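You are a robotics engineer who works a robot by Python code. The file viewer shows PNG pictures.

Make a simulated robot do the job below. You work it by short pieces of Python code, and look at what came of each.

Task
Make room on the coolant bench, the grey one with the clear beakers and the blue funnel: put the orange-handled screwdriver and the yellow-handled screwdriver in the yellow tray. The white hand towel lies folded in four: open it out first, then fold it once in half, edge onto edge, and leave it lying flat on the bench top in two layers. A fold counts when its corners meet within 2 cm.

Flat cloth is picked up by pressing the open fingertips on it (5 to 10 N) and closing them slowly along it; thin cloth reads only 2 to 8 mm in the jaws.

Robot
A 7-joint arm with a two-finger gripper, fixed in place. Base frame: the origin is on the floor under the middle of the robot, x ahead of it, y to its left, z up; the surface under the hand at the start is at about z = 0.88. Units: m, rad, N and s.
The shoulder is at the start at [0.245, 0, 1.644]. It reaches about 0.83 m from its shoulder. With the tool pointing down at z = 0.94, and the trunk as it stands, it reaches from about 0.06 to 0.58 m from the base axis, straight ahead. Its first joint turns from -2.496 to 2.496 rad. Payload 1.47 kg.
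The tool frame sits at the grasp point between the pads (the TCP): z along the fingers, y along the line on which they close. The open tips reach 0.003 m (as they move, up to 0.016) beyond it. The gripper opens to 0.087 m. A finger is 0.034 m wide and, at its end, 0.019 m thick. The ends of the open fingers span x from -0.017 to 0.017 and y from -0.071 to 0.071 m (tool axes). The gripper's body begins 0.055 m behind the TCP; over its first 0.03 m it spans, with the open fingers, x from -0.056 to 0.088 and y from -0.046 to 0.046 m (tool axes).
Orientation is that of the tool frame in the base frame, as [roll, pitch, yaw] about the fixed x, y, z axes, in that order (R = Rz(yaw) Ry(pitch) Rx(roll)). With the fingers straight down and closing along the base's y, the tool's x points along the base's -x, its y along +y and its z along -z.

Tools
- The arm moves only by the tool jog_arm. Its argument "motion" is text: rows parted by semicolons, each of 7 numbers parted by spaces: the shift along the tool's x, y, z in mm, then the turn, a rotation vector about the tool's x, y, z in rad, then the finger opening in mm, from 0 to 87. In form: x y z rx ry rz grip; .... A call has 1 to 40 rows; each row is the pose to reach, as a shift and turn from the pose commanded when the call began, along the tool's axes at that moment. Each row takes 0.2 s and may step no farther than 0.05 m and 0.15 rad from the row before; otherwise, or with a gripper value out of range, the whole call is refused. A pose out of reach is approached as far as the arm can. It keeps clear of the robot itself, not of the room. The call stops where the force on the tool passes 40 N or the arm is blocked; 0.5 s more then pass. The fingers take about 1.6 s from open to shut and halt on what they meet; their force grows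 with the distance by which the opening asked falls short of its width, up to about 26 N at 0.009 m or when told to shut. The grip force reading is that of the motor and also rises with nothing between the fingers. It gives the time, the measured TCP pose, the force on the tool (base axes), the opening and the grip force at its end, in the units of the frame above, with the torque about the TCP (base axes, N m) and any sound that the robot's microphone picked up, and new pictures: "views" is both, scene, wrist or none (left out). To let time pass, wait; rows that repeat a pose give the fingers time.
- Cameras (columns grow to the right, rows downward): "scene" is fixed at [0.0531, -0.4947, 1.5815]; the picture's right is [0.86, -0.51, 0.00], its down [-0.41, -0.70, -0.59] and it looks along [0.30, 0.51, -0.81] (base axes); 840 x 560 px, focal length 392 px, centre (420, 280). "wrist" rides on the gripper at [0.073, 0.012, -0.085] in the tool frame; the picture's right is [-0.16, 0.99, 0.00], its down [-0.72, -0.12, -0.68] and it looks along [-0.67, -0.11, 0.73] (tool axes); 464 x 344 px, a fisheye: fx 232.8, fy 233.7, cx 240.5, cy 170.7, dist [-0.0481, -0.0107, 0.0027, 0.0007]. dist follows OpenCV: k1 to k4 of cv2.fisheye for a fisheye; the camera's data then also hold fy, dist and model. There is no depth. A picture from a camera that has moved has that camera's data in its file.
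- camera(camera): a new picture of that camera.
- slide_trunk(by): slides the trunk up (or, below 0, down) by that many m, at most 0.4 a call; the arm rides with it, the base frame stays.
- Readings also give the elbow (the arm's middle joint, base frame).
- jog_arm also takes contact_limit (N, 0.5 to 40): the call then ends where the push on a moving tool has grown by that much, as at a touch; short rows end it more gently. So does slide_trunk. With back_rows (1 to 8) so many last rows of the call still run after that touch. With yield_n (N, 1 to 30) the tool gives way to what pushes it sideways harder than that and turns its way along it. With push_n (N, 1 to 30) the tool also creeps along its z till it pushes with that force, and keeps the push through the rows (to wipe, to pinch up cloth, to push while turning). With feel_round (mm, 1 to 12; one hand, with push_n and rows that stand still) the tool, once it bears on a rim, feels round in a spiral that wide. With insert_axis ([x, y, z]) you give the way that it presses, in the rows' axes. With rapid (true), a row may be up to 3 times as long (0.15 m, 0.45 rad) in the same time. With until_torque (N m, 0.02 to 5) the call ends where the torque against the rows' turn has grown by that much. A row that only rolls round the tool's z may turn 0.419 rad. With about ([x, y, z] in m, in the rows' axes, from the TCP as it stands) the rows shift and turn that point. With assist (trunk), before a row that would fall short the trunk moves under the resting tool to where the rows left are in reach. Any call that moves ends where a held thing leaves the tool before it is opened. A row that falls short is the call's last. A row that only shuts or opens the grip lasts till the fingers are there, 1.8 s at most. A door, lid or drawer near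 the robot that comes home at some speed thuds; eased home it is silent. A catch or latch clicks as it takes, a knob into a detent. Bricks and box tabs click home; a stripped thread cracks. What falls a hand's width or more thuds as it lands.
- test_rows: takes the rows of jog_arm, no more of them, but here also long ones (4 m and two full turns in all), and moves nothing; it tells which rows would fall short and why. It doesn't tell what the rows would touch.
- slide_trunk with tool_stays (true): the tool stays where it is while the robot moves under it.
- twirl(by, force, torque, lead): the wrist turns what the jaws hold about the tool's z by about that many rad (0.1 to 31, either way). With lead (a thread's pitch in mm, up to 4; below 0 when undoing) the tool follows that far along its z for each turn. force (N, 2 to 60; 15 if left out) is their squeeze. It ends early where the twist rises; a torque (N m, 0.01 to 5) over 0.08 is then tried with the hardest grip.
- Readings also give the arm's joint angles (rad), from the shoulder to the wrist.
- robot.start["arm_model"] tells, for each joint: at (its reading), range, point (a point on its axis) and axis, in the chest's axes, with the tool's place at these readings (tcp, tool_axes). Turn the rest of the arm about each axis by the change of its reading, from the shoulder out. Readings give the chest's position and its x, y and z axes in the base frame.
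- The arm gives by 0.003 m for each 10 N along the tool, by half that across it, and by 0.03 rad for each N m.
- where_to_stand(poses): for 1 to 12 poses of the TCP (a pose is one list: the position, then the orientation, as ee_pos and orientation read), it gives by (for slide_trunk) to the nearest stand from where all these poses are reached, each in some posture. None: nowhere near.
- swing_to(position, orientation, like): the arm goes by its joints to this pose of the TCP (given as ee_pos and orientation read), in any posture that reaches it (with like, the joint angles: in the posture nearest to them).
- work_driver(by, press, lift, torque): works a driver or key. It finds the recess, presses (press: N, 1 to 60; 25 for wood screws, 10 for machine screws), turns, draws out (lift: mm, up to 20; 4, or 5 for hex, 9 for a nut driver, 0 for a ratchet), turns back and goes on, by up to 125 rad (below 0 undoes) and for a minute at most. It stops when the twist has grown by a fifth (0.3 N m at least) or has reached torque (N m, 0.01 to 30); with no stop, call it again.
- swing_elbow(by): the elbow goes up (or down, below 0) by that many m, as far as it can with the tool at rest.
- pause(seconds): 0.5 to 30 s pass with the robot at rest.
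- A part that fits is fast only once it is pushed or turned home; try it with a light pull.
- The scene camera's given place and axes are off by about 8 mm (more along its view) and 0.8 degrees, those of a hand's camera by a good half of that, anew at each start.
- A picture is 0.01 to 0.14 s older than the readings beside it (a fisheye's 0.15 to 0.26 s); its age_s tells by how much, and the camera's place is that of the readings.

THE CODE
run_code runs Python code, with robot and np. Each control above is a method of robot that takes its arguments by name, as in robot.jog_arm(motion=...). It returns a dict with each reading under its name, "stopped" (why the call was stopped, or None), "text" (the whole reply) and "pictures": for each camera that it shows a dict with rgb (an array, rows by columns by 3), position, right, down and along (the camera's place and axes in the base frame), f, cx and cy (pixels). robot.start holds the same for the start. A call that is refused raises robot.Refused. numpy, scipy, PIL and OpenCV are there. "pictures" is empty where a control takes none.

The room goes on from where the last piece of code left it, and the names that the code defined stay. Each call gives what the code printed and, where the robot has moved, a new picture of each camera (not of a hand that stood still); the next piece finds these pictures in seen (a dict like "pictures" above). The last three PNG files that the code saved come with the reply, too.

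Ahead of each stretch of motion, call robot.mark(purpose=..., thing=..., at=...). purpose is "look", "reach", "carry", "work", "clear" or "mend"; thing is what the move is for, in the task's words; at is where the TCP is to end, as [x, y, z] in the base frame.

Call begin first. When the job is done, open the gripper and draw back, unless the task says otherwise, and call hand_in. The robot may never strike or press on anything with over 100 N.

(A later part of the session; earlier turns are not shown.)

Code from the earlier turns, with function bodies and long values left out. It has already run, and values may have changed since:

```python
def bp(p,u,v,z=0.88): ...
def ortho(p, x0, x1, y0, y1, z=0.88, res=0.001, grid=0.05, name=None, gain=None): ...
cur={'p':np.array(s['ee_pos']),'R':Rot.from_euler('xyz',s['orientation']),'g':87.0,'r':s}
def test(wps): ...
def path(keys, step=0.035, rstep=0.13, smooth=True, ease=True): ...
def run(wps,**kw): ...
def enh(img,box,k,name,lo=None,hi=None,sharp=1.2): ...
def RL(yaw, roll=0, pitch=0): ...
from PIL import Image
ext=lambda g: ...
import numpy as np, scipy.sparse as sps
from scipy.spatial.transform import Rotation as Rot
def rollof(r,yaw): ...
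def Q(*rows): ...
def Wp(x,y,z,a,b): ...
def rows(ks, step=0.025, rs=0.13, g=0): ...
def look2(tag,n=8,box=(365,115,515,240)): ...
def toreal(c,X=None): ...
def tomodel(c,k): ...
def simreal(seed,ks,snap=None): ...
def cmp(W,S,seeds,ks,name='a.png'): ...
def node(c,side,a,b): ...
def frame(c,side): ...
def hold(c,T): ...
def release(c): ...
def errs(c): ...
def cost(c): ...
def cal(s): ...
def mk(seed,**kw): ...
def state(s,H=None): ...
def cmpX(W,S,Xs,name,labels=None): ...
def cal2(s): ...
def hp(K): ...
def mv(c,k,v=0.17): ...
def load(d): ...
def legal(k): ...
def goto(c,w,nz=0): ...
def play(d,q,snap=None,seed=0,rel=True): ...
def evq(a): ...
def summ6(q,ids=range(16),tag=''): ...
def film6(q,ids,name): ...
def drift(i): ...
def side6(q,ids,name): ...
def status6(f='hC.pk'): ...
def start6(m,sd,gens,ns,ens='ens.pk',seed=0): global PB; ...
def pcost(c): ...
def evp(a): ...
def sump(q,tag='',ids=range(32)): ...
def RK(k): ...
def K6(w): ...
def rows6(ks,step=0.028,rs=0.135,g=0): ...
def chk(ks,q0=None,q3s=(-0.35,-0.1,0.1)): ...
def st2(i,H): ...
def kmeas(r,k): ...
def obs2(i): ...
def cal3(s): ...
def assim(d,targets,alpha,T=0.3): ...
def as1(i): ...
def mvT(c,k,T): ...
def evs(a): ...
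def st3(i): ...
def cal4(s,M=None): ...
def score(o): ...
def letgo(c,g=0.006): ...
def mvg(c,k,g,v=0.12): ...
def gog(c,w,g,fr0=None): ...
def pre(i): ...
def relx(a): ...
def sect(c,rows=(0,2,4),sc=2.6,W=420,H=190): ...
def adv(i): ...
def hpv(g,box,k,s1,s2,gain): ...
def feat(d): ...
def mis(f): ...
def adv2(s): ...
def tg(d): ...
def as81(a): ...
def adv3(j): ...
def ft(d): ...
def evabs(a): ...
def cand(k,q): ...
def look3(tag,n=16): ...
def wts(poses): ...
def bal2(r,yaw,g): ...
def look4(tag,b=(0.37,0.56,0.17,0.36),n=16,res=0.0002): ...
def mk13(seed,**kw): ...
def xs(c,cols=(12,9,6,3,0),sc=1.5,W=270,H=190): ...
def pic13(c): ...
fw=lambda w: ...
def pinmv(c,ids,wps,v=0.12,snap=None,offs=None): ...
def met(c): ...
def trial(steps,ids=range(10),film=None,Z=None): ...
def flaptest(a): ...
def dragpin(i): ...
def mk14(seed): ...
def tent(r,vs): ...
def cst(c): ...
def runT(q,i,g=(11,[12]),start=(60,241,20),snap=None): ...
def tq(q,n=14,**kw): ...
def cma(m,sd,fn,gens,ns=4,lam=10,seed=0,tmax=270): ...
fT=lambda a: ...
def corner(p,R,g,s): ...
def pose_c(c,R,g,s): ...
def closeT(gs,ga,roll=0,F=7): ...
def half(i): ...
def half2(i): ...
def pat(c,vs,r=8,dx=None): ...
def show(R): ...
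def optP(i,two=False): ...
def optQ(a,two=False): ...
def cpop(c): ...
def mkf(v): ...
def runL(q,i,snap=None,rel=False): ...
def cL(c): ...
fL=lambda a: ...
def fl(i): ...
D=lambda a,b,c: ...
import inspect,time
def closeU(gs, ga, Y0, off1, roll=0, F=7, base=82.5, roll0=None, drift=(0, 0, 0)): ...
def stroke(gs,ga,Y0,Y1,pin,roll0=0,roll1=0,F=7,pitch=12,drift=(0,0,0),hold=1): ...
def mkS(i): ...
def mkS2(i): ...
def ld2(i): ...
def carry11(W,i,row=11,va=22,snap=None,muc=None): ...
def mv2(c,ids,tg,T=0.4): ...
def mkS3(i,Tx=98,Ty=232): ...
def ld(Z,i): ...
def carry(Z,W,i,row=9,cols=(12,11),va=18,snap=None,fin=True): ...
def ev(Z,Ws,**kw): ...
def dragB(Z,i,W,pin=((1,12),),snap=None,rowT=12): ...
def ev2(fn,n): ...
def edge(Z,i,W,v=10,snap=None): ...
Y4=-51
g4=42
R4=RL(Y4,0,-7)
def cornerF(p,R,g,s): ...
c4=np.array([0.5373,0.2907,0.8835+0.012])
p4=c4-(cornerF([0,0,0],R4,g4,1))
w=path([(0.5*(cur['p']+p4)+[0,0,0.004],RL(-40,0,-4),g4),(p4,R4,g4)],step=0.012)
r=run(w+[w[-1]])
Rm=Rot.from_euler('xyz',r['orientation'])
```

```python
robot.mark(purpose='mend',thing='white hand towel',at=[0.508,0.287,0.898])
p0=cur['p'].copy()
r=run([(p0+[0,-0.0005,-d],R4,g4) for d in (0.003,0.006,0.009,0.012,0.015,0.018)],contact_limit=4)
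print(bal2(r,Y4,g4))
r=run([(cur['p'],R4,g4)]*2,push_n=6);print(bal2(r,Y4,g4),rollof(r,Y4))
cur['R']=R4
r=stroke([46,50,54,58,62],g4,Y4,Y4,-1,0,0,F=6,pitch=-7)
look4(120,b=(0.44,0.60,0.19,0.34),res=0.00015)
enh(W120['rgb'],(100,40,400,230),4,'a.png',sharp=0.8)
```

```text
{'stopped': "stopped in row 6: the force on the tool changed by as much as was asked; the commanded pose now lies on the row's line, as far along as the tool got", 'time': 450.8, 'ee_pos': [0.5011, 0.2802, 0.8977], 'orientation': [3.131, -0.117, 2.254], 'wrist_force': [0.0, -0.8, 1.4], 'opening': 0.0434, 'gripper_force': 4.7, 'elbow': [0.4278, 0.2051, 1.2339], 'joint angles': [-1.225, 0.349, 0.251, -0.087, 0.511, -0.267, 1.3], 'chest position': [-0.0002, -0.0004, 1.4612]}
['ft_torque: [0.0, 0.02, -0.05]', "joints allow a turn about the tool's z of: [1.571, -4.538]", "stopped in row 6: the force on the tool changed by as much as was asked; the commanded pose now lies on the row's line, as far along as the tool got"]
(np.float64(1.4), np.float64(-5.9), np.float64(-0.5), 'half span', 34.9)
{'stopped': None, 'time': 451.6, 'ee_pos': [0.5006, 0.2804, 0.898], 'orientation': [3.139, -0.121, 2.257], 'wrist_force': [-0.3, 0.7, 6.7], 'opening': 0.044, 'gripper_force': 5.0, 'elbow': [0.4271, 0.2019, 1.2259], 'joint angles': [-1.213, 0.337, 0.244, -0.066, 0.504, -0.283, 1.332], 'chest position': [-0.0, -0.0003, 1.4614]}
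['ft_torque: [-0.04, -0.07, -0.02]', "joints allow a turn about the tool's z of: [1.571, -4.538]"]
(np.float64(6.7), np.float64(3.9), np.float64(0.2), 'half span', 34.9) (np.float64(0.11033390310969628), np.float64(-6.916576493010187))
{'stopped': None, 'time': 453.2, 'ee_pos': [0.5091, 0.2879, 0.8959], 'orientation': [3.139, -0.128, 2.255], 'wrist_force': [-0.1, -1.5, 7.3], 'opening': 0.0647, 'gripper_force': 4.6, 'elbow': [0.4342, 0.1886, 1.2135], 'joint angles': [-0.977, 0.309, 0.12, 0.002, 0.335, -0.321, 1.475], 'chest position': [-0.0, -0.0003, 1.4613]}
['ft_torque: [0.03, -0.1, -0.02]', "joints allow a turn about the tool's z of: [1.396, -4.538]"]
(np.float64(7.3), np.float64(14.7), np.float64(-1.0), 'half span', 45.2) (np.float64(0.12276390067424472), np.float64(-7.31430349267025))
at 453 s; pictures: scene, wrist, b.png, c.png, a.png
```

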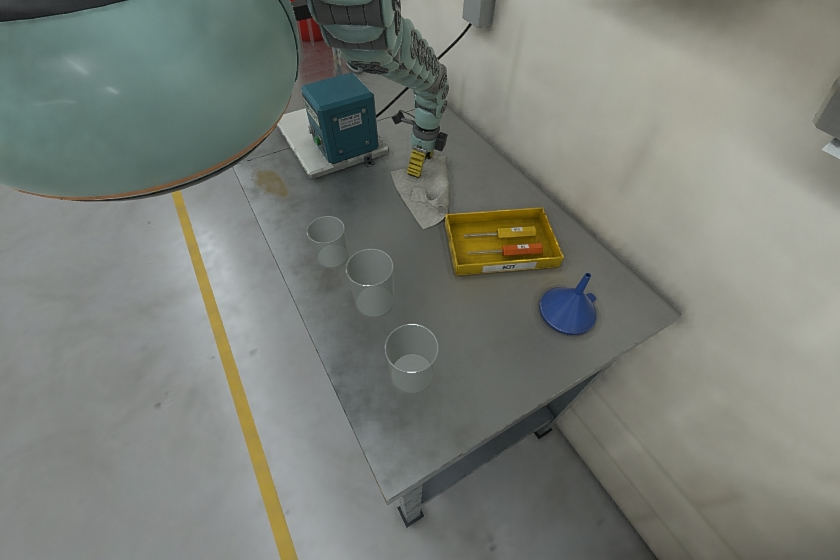

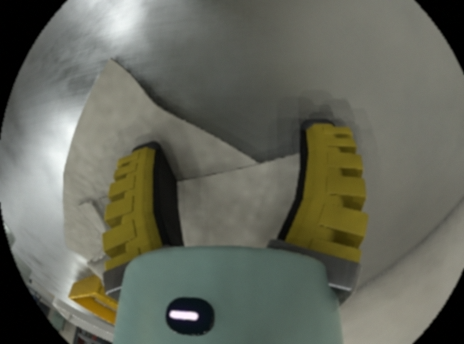

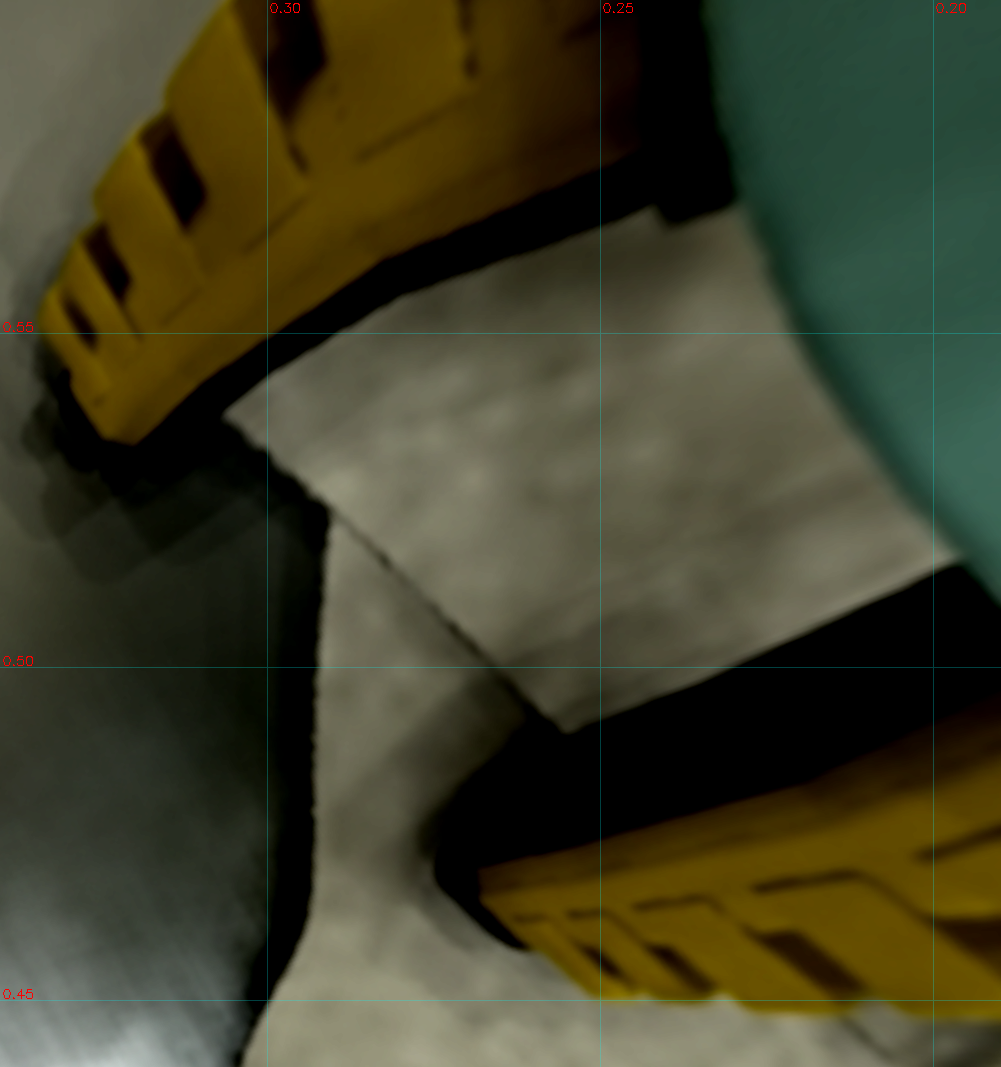

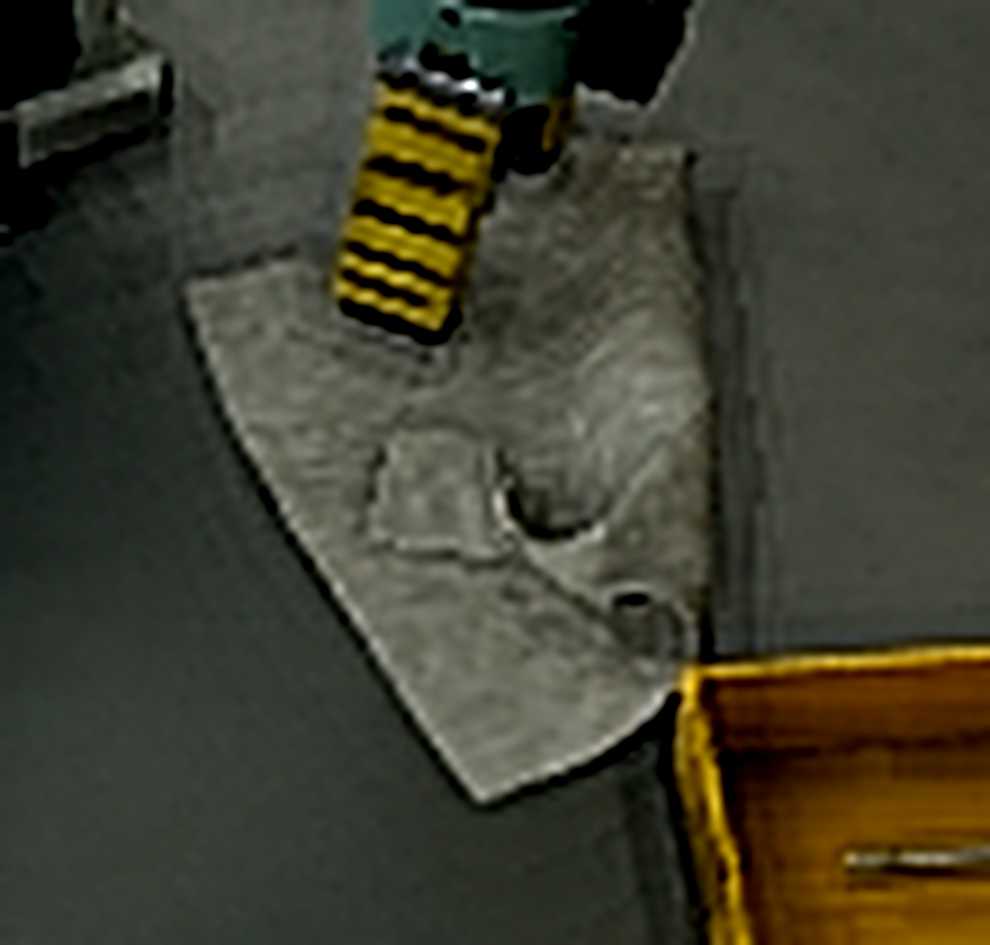

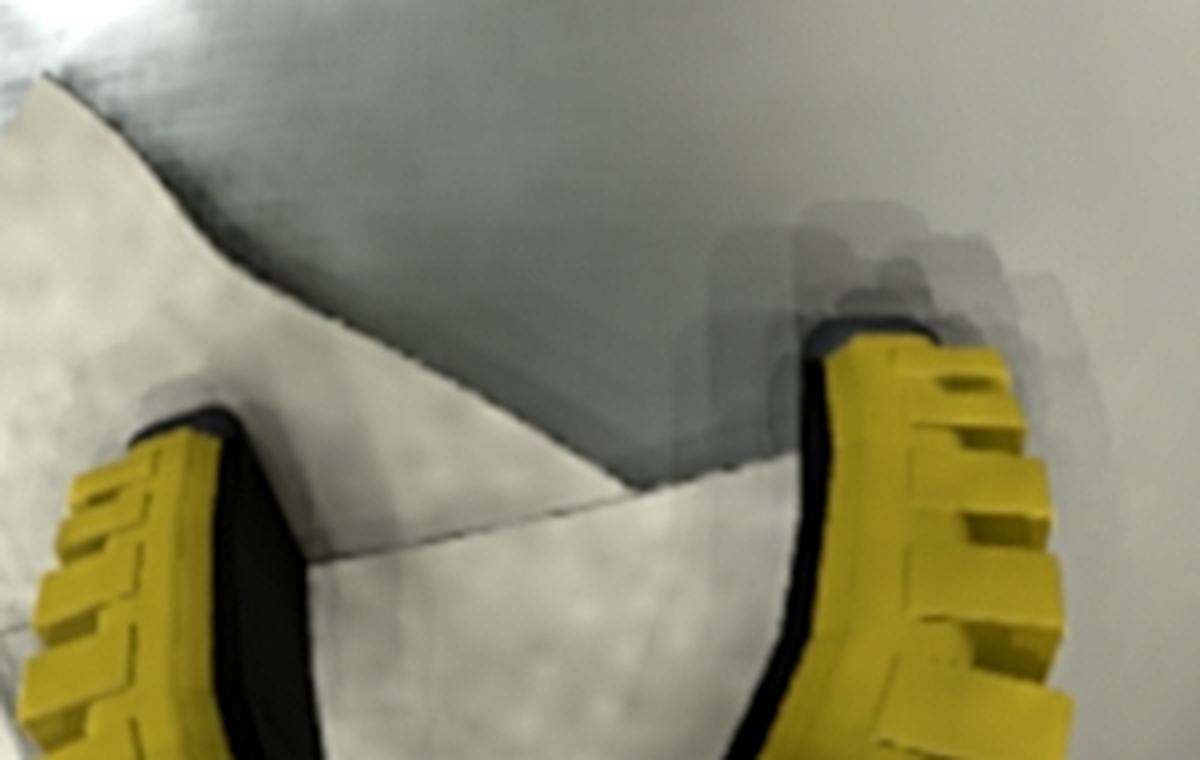

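```python
g5=76;Y5=94;R5=RL(Y5,0,12)
c5=np.array([0.547,0.306,0.8835+0.016]);p5=pose_c(c5,R5,g5,-1);print(p5,corner(p5,R5,g5,1))
p0=cur['p'].copy()
w=[(p0+[0,0,0.004],R4,62),(p0+[0,0,0.012],R4,66)]
cur0=dict(cur);cur.update(p=w[-1][0],R=R4,g=66)
w+=path([(p0+[-0.004,-0.004,0.034],RL(-35,0,-4),66),(np.array([0.497,0.29,0.938]),RL(25,0,3),70),(np.array([0.494,0.31,0.928]),RL(75,0,10),74),(p5,R5,g5)],step=0.02,rstep=0.14,ease=False)
cur.update(cur0);print(len(w),test(w))
```

```text
[0.49367666 0.31751784 0.90971075] [0.44247524 0.29869092 0.8995    ]
21 every row is in reach
at 453 s; pictures: scene, wrist
```

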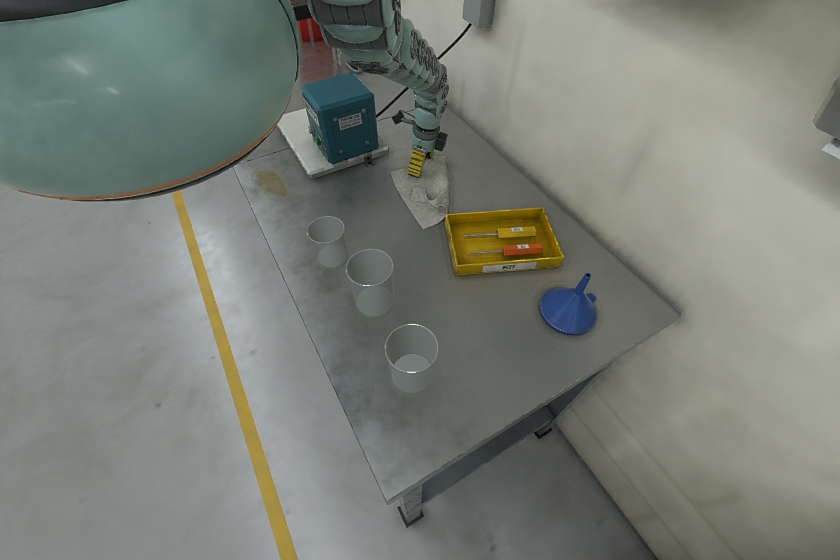

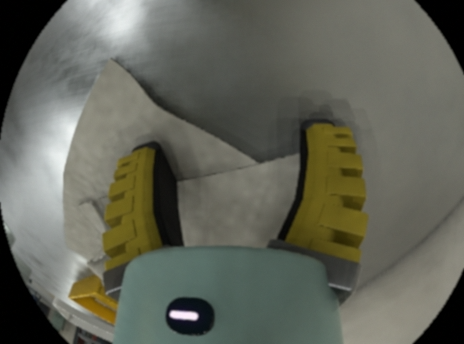

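```python
robot.mark(purpose='reach',thing='white hand towel',at=[round(float(v),3) for v in p5-[0,0,0.016]])
r=run(w+[w[-1]])
Rm=Rot.from_euler('xyz',r['orientation']);print(corner(r['ee_pos'],Rm,r['opening']*1000,-1),corner(r['ee_pos'],Rm,r['opening']*1000,1))
look4(121,b=(0.40,0.62,0.21,0.36),res=0.0002)
Image.fromarray(ortho(S121,0.35,0.64,0.02,0.35,z=0.885,res=0.0003,gain=(30,170))).save('a.png')
```

```text
{'stopped': None, 'time': 458.3, 'ee_pos': [0.4931, 0.3168, 0.9076], 'orientation': [3.138, 0.202, -1.505], 'wrist_force': [-0.1, 0.0, 0.2], 'opening': 0.0767, 'gripper_force': 1.7, 'elbow': [0.448, 0.1756, 1.2311], 'joint angles': [-0.246, 0.333, -0.307, -0.075, -0.258, -0.223, -0.681], 'chest position': [-0.0003, -0.0004, 1.4614]}
['ft_torque: [-0.01, 0.01, 0.0]', "joints allow a turn about the tool's z of: [4.189, -2.269]"]
[0.54671777 0.30500803 0.89753584] [0.44145073 0.29799563 0.89790716]
at 458 s; pictures: scene, wrist, b.png, c.png, a.png
```

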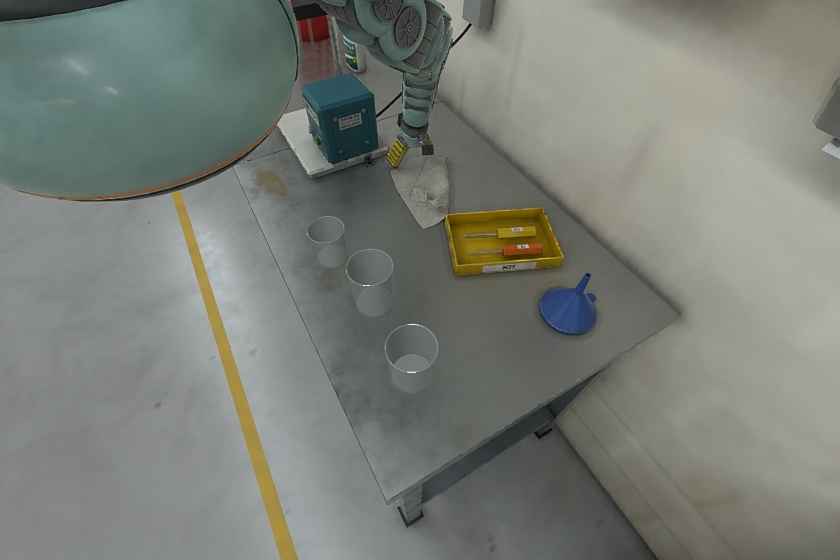

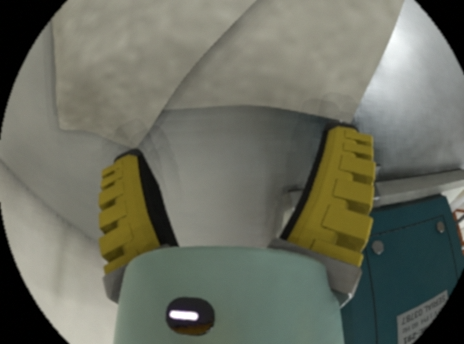

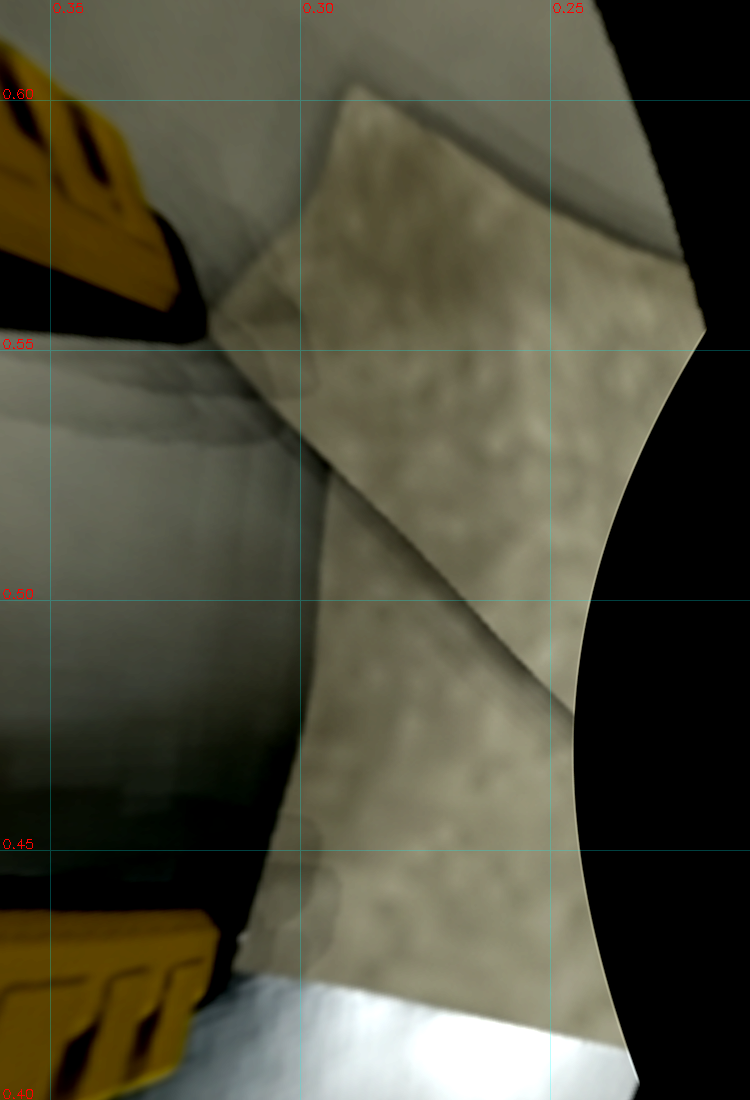

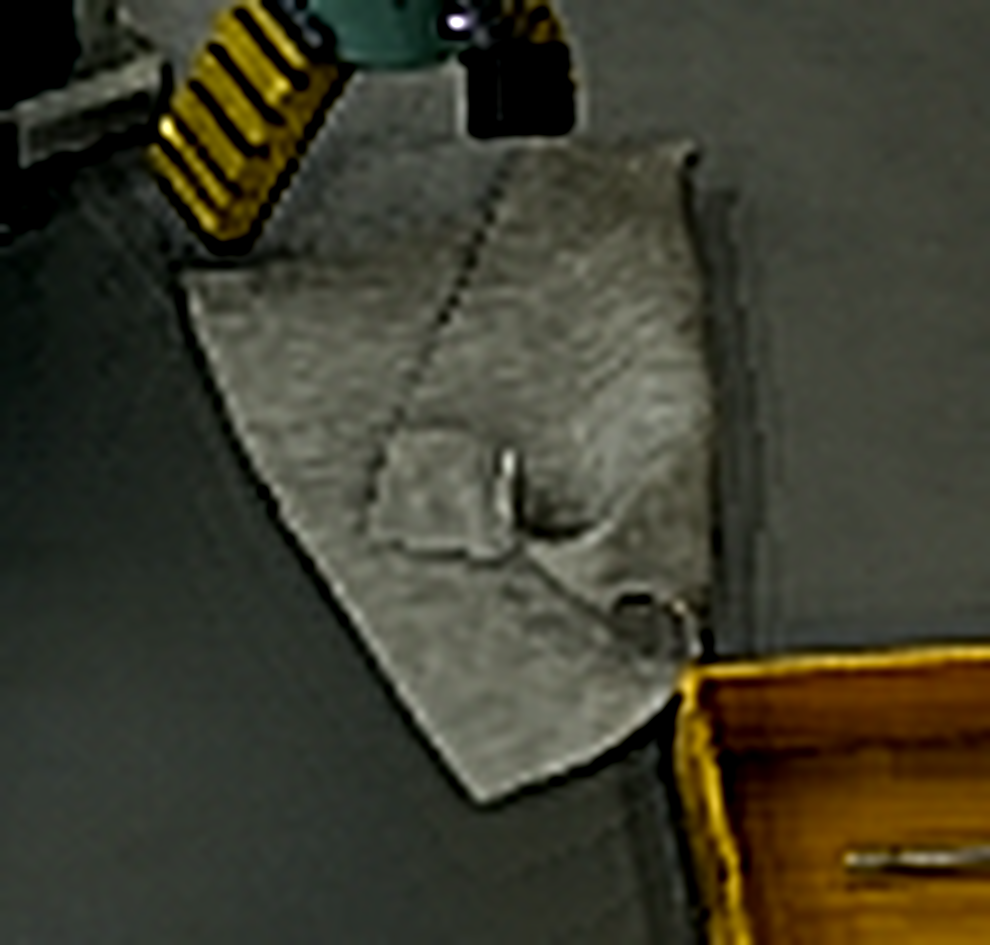

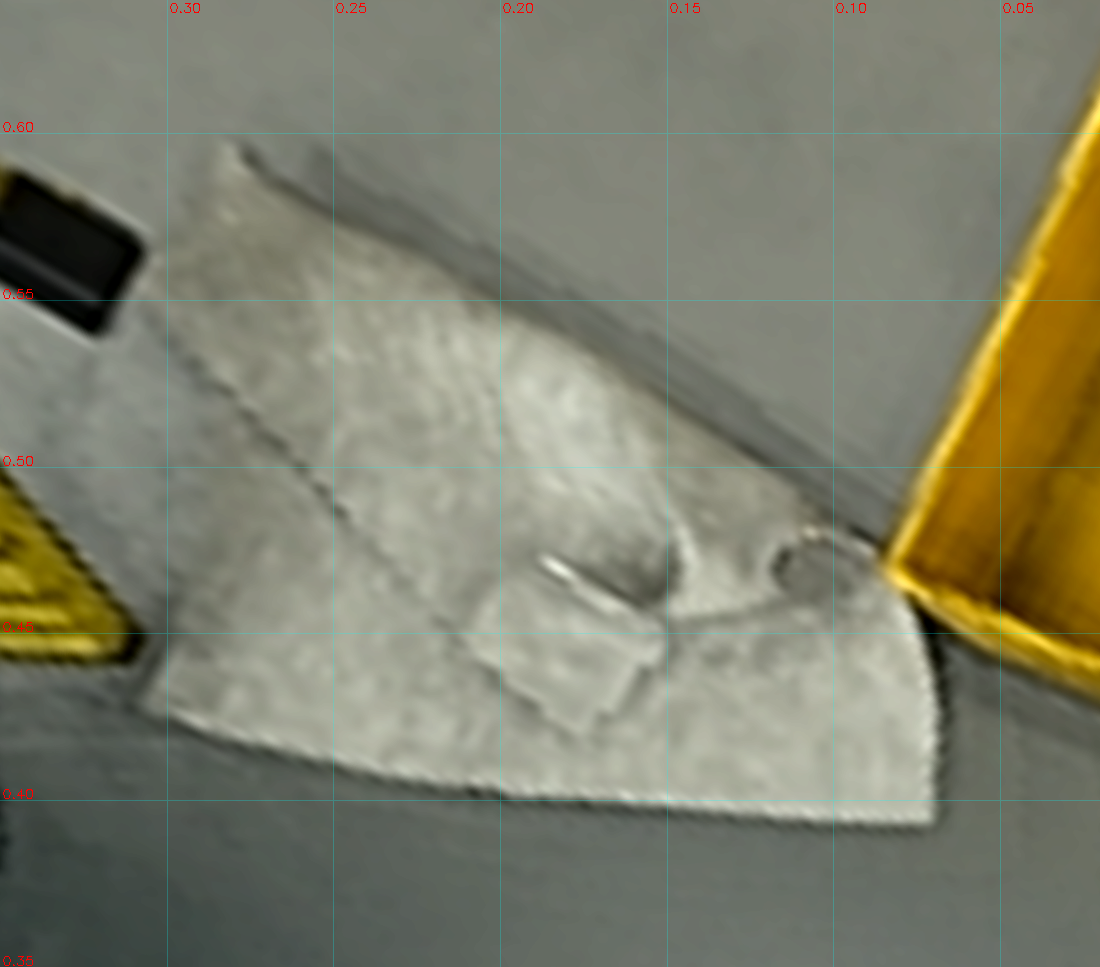

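```python
robot.mark(purpose='work',thing='white hand towel',at=[0.481,0.32,0.897])
p0=cur['p'].copy()
r=run([(p0+[0,0.003*min(1,d/0.008),-d],R5,g5) for d in (0.004,0.008,0.011,0.014,0.017,0.020)],contact_limit=3.5)
print(bal2(r,Y5,g5))
cur['R']=R5
r=stroke([76,72,68,64,60,56,52],g5,Y5,Y5+1.5,1,0,0,F=5,pitch=12)
Rm=Rot.from_euler('xyz',r['orientation']);print(corner(r['ee_pos'],Rm,r['opening']*1000,-1),corner(r['ee_pos'],Rm,r['opening']*1000,1))
look4(122,b=(0.40,0.62,0.21,0.36),res=0.0002)
```

```text
{'stopped': "stopped in row 6: the force on the tool changed by as much as was asked; the commanded pose now lies on the row's line, as far along as the tool got", 'time': 459.9, 'ee_pos': [0.4931, 0.3206, 0.8926], 'orientation': [3.138, 0.202, -1.505], 'wrist_force': [0.6, 0.3, 0.2], 'opening': 0.0767, 'gripper_force': 2.6, 'elbow': [0.4292, 0.1754, 1.2057], 'joint angles': [-0.403, 0.283, -0.222, 0.007, -0.175, -0.269, -0.796], 'chest position': [-0.0003, -0.0004, 1.4614]}
['ft_torque: [-0.02, -0.02, -0.01]', "joints allow a turn about the tool's z of: [3.84, -2.094]", "stopped in row 6: the force on the tool changed by as much as was asked; the commanded pose now lies on the row's line, as far along as the tool got"]
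(np.float64(0.2), np.float64(-28.7), np.float64(-0.6), 'half span', 52.4)
{'stopped': None, 'time': 462.4, 'ee_pos': [0.4795, 0.3199, 0.8971], 'orientation': [-3.14, 0.206, -1.474], 'wrist_force': [-0.2, -0.7, 2.6], 'opening': 0.0535, 'gripper_force': 3.5, 'elbow': [0.4185, 0.1659, 1.2071], 'joint angles': [-0.185, 0.26, -0.337, 0.002, -0.393, -0.276, -0.742], 'chest position': [-0.0001, -0.0003, 1.4614]}
['ft_torque: [-0.03, 0.03, 0.02]', "joints allow a turn about the tool's z of: [3.84, -2.269]"]
(np.float64(2.6), np.float64(11.3), np.float64(0.3), 'half span', 40.0) (np.float64(-0.08183885738594106), np.float64(11.719683982466762))
[0.52149102 0.30984402 0.88130757] [0.44026555 0.30198375 0.88118035]
at 462 s; pictures: scene, wrist, a.png, b.png, c.png
```

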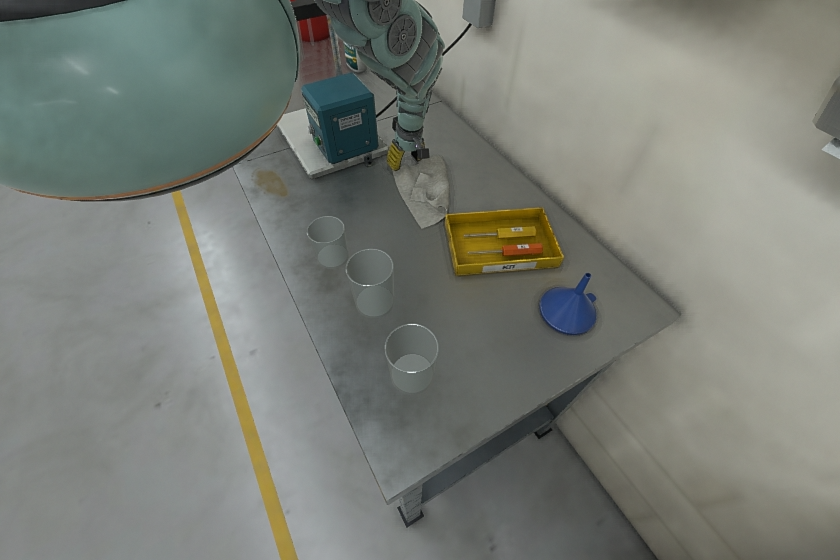

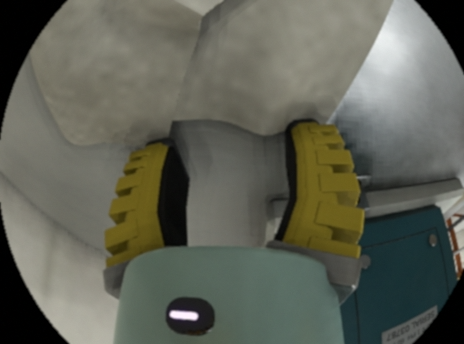

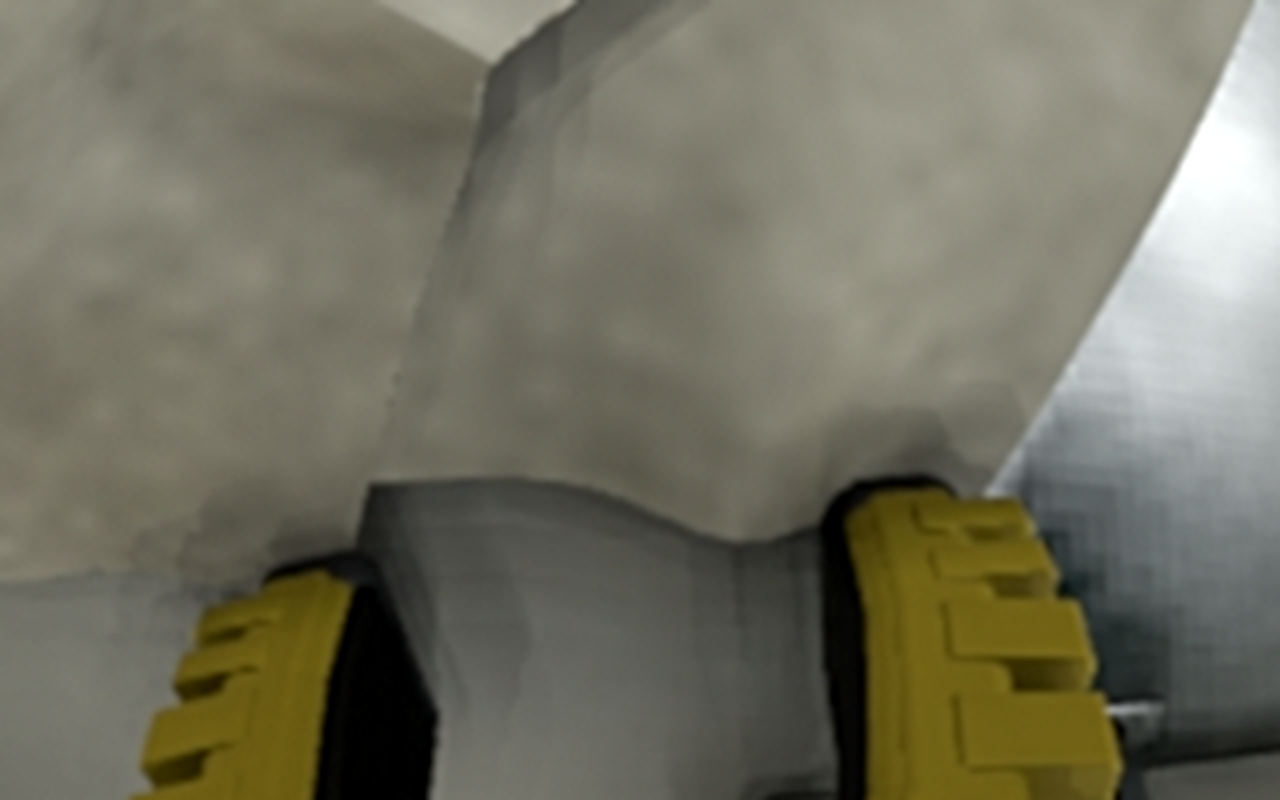

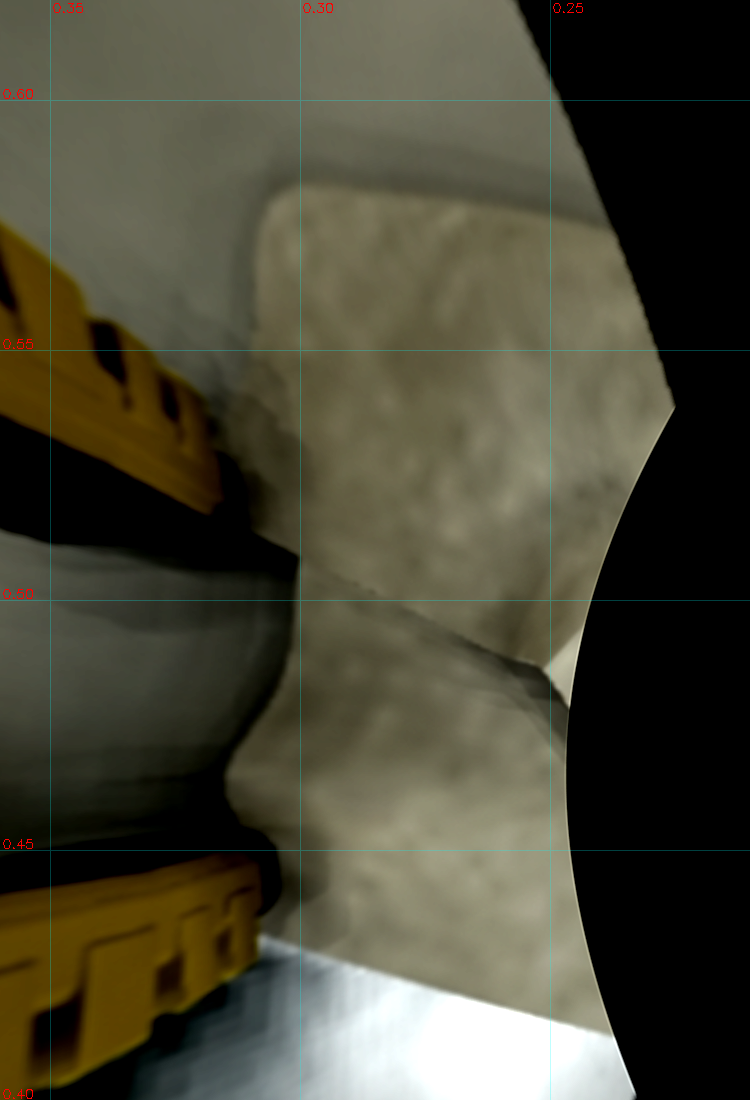

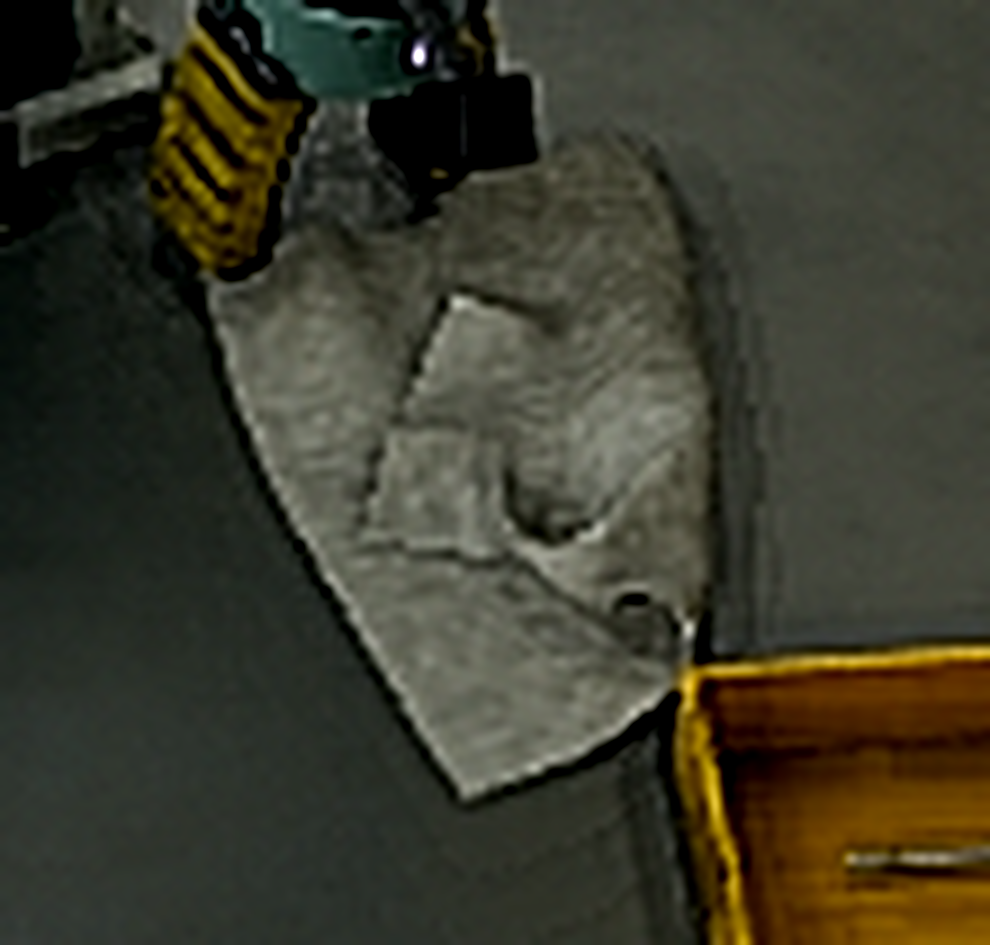

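```python
robot.mark(purpose='work',thing='white hand towel',at=[0.468,0.322,0.9])
r=stroke([48,44,40,36,32],52,95.5,100,1,0,0,F=5,pitch=12)
Rm=Rot.from_euler('xyz',r['orientation']);print(corner(r['ee_pos'],Rm,r['opening']*1000,-1),corner(r['ee_pos'],Rm,r['opening']*1000,1))
look4(123,b=(0.40,0.62,0.21,0.36),res=0.0002)
```

```text
{'stopped': None, 'time': 464.0, 'ee_pos': [0.4681, 0.321, 0.8985], 'orientation': [3.141, 0.205, -1.401], 'wrist_force': [0.7, -0.6, 5.2], 'opening': 0.033, 'gripper_force': 5.6, 'elbow': [0.4245, 0.1683, 1.2126], 'joint angles': [-0.155, 0.276, -0.36, -0.03, -0.41, -0.258, -0.756], 'chest position': [-0.0001, -0.0002, 1.4615]}
['ft_torque: [-0.01, -0.03, 0.01]', "joints allow a turn about the tool's z of: [3.84, -2.269]"]
(np.float64(5.2), np.float64(-3.6), np.float64(-0.6), 'half span', 29.7) (np.float64(-0.02128911795475049), np.float64(11.663567061987084))
[0.50017421 0.31284973 0.87969207] [0.44055535 0.30262084 0.87972717]
at 464 s; pictures: scene, wrist, a.png, b.png, c.png
```

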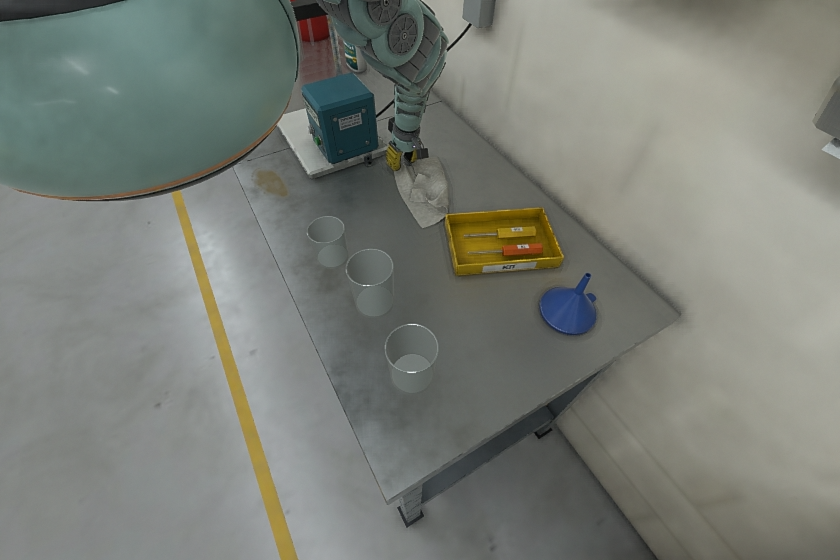

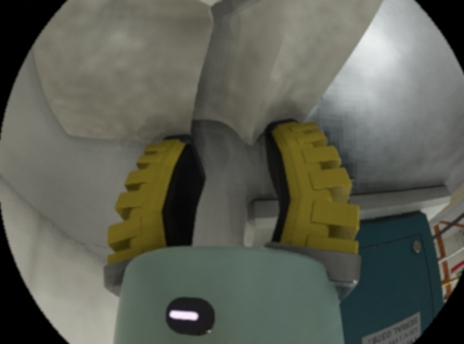

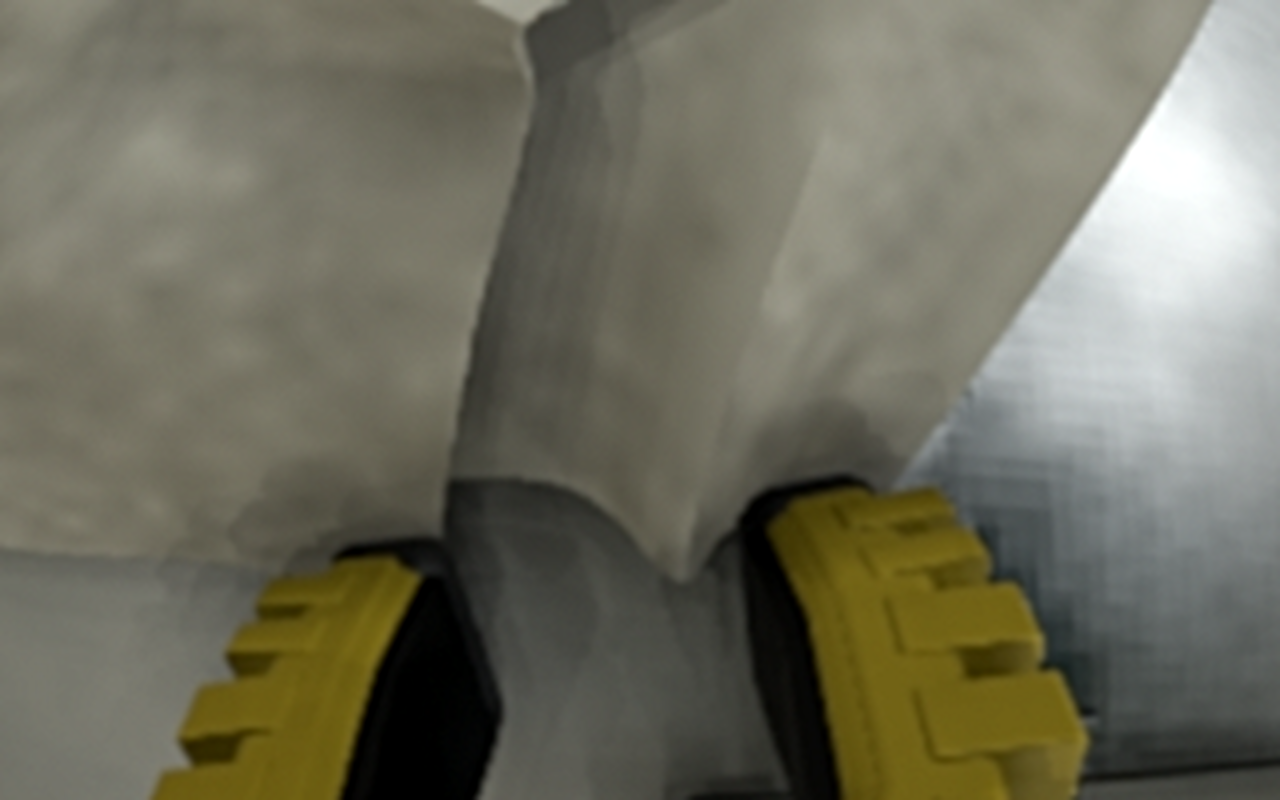

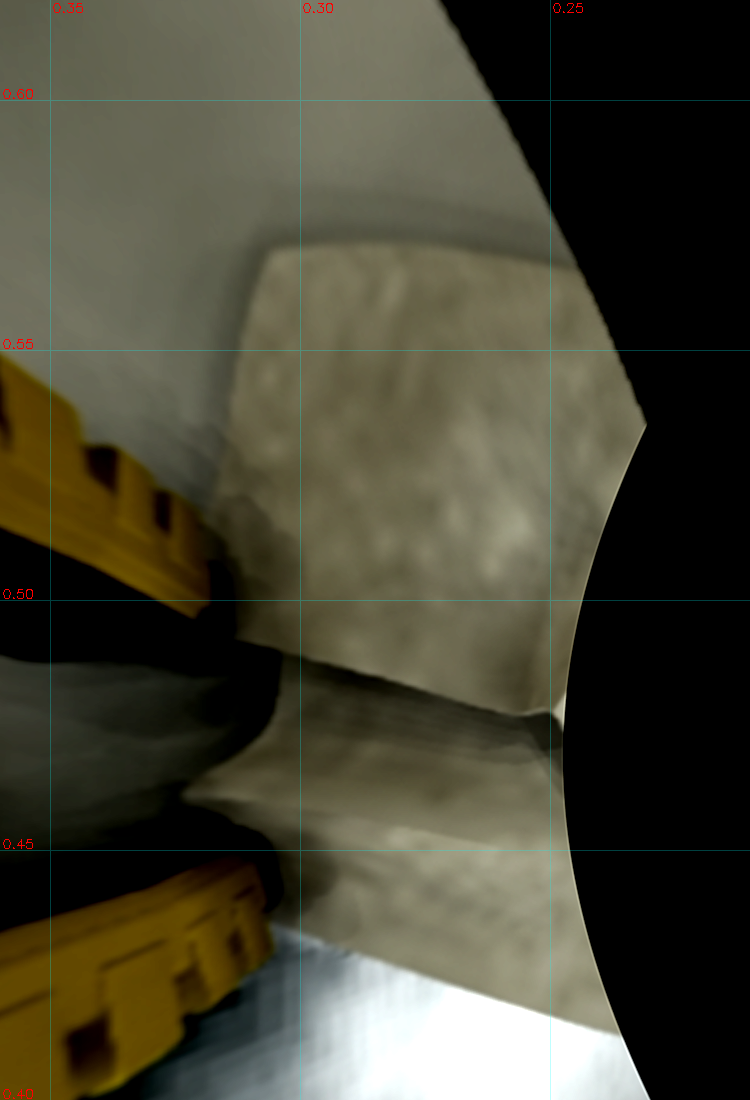

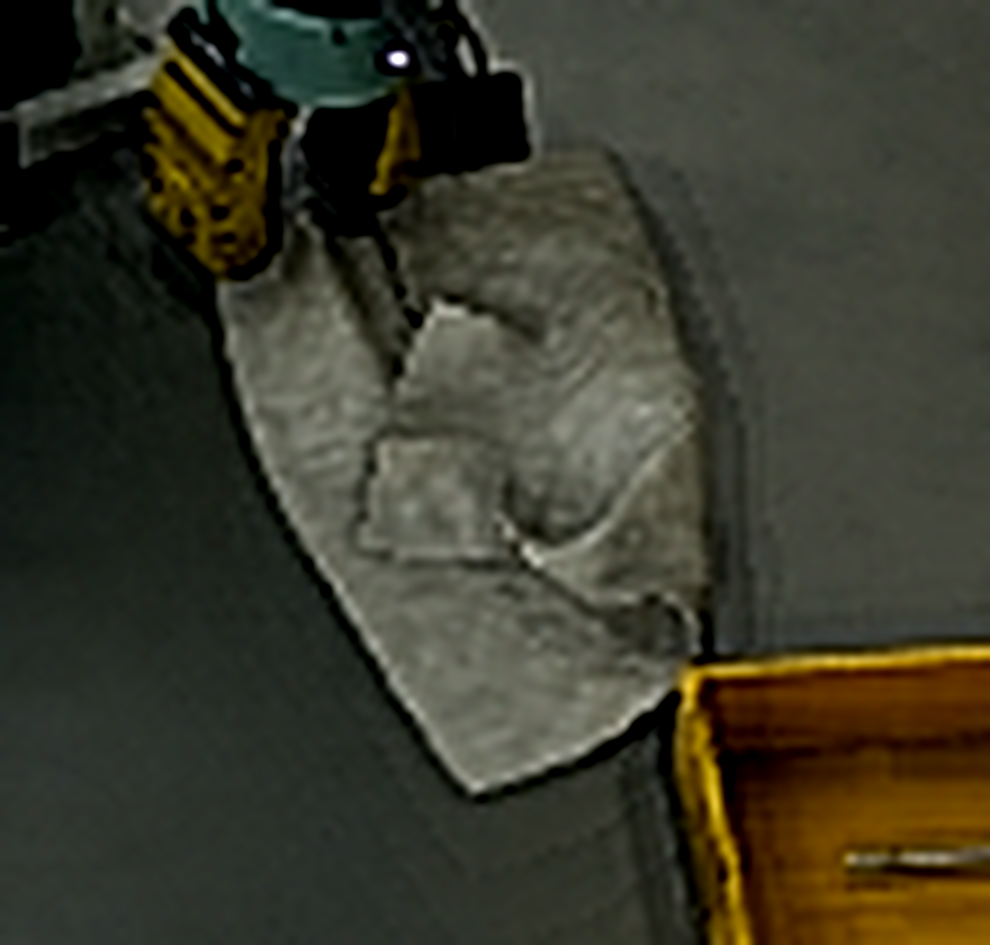

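```python
robot.mark(purpose='mend',thing='white hand towel',at=[0.456,0.318,0.897])
r=stroke([37,42,47,52,56],32,100,100,-1,0,-0.3,F=5,pitch=12)
look4(124,b=(0.38,0.60,0.21,0.36),res=0.0002)
Image.fromarray(ortho(S124,0.35,0.64,0.02,0.35,z=0.885,res=0.0003,gain=(30,170))).save('a.png')
```

```text
{'stopped': None, 'time': 465.9, 'ee_pos': [0.4567, 0.3194, 0.8969], 'orientation': [3.141, 0.209, -1.397], 'wrist_force': [0.1, -0.4, 5.4], 'opening': 0.0602, 'gripper_force': 4.2, 'elbow': [0.4238, 0.1667, 1.2183], 'joint angles': [-0.117, 0.29, -0.386, -0.068, -0.464, -0.23, -0.663], 'chest position': [-0.0, -0.0003, 1.4614]}
['ft_torque: [-0.07, 0.03, 0.0]', "joints allow a turn about the tool's z of: [3.84, -2.269]"]
(np.float64(5.4), np.float64(7.8), np.float64(-0.0), 'half span', 42.1) (np.float64(0.025199984330039282), np.float64(11.887849152232233))
at 466 s; pictures: scene, wrist, b.png, c.png, a.png
```

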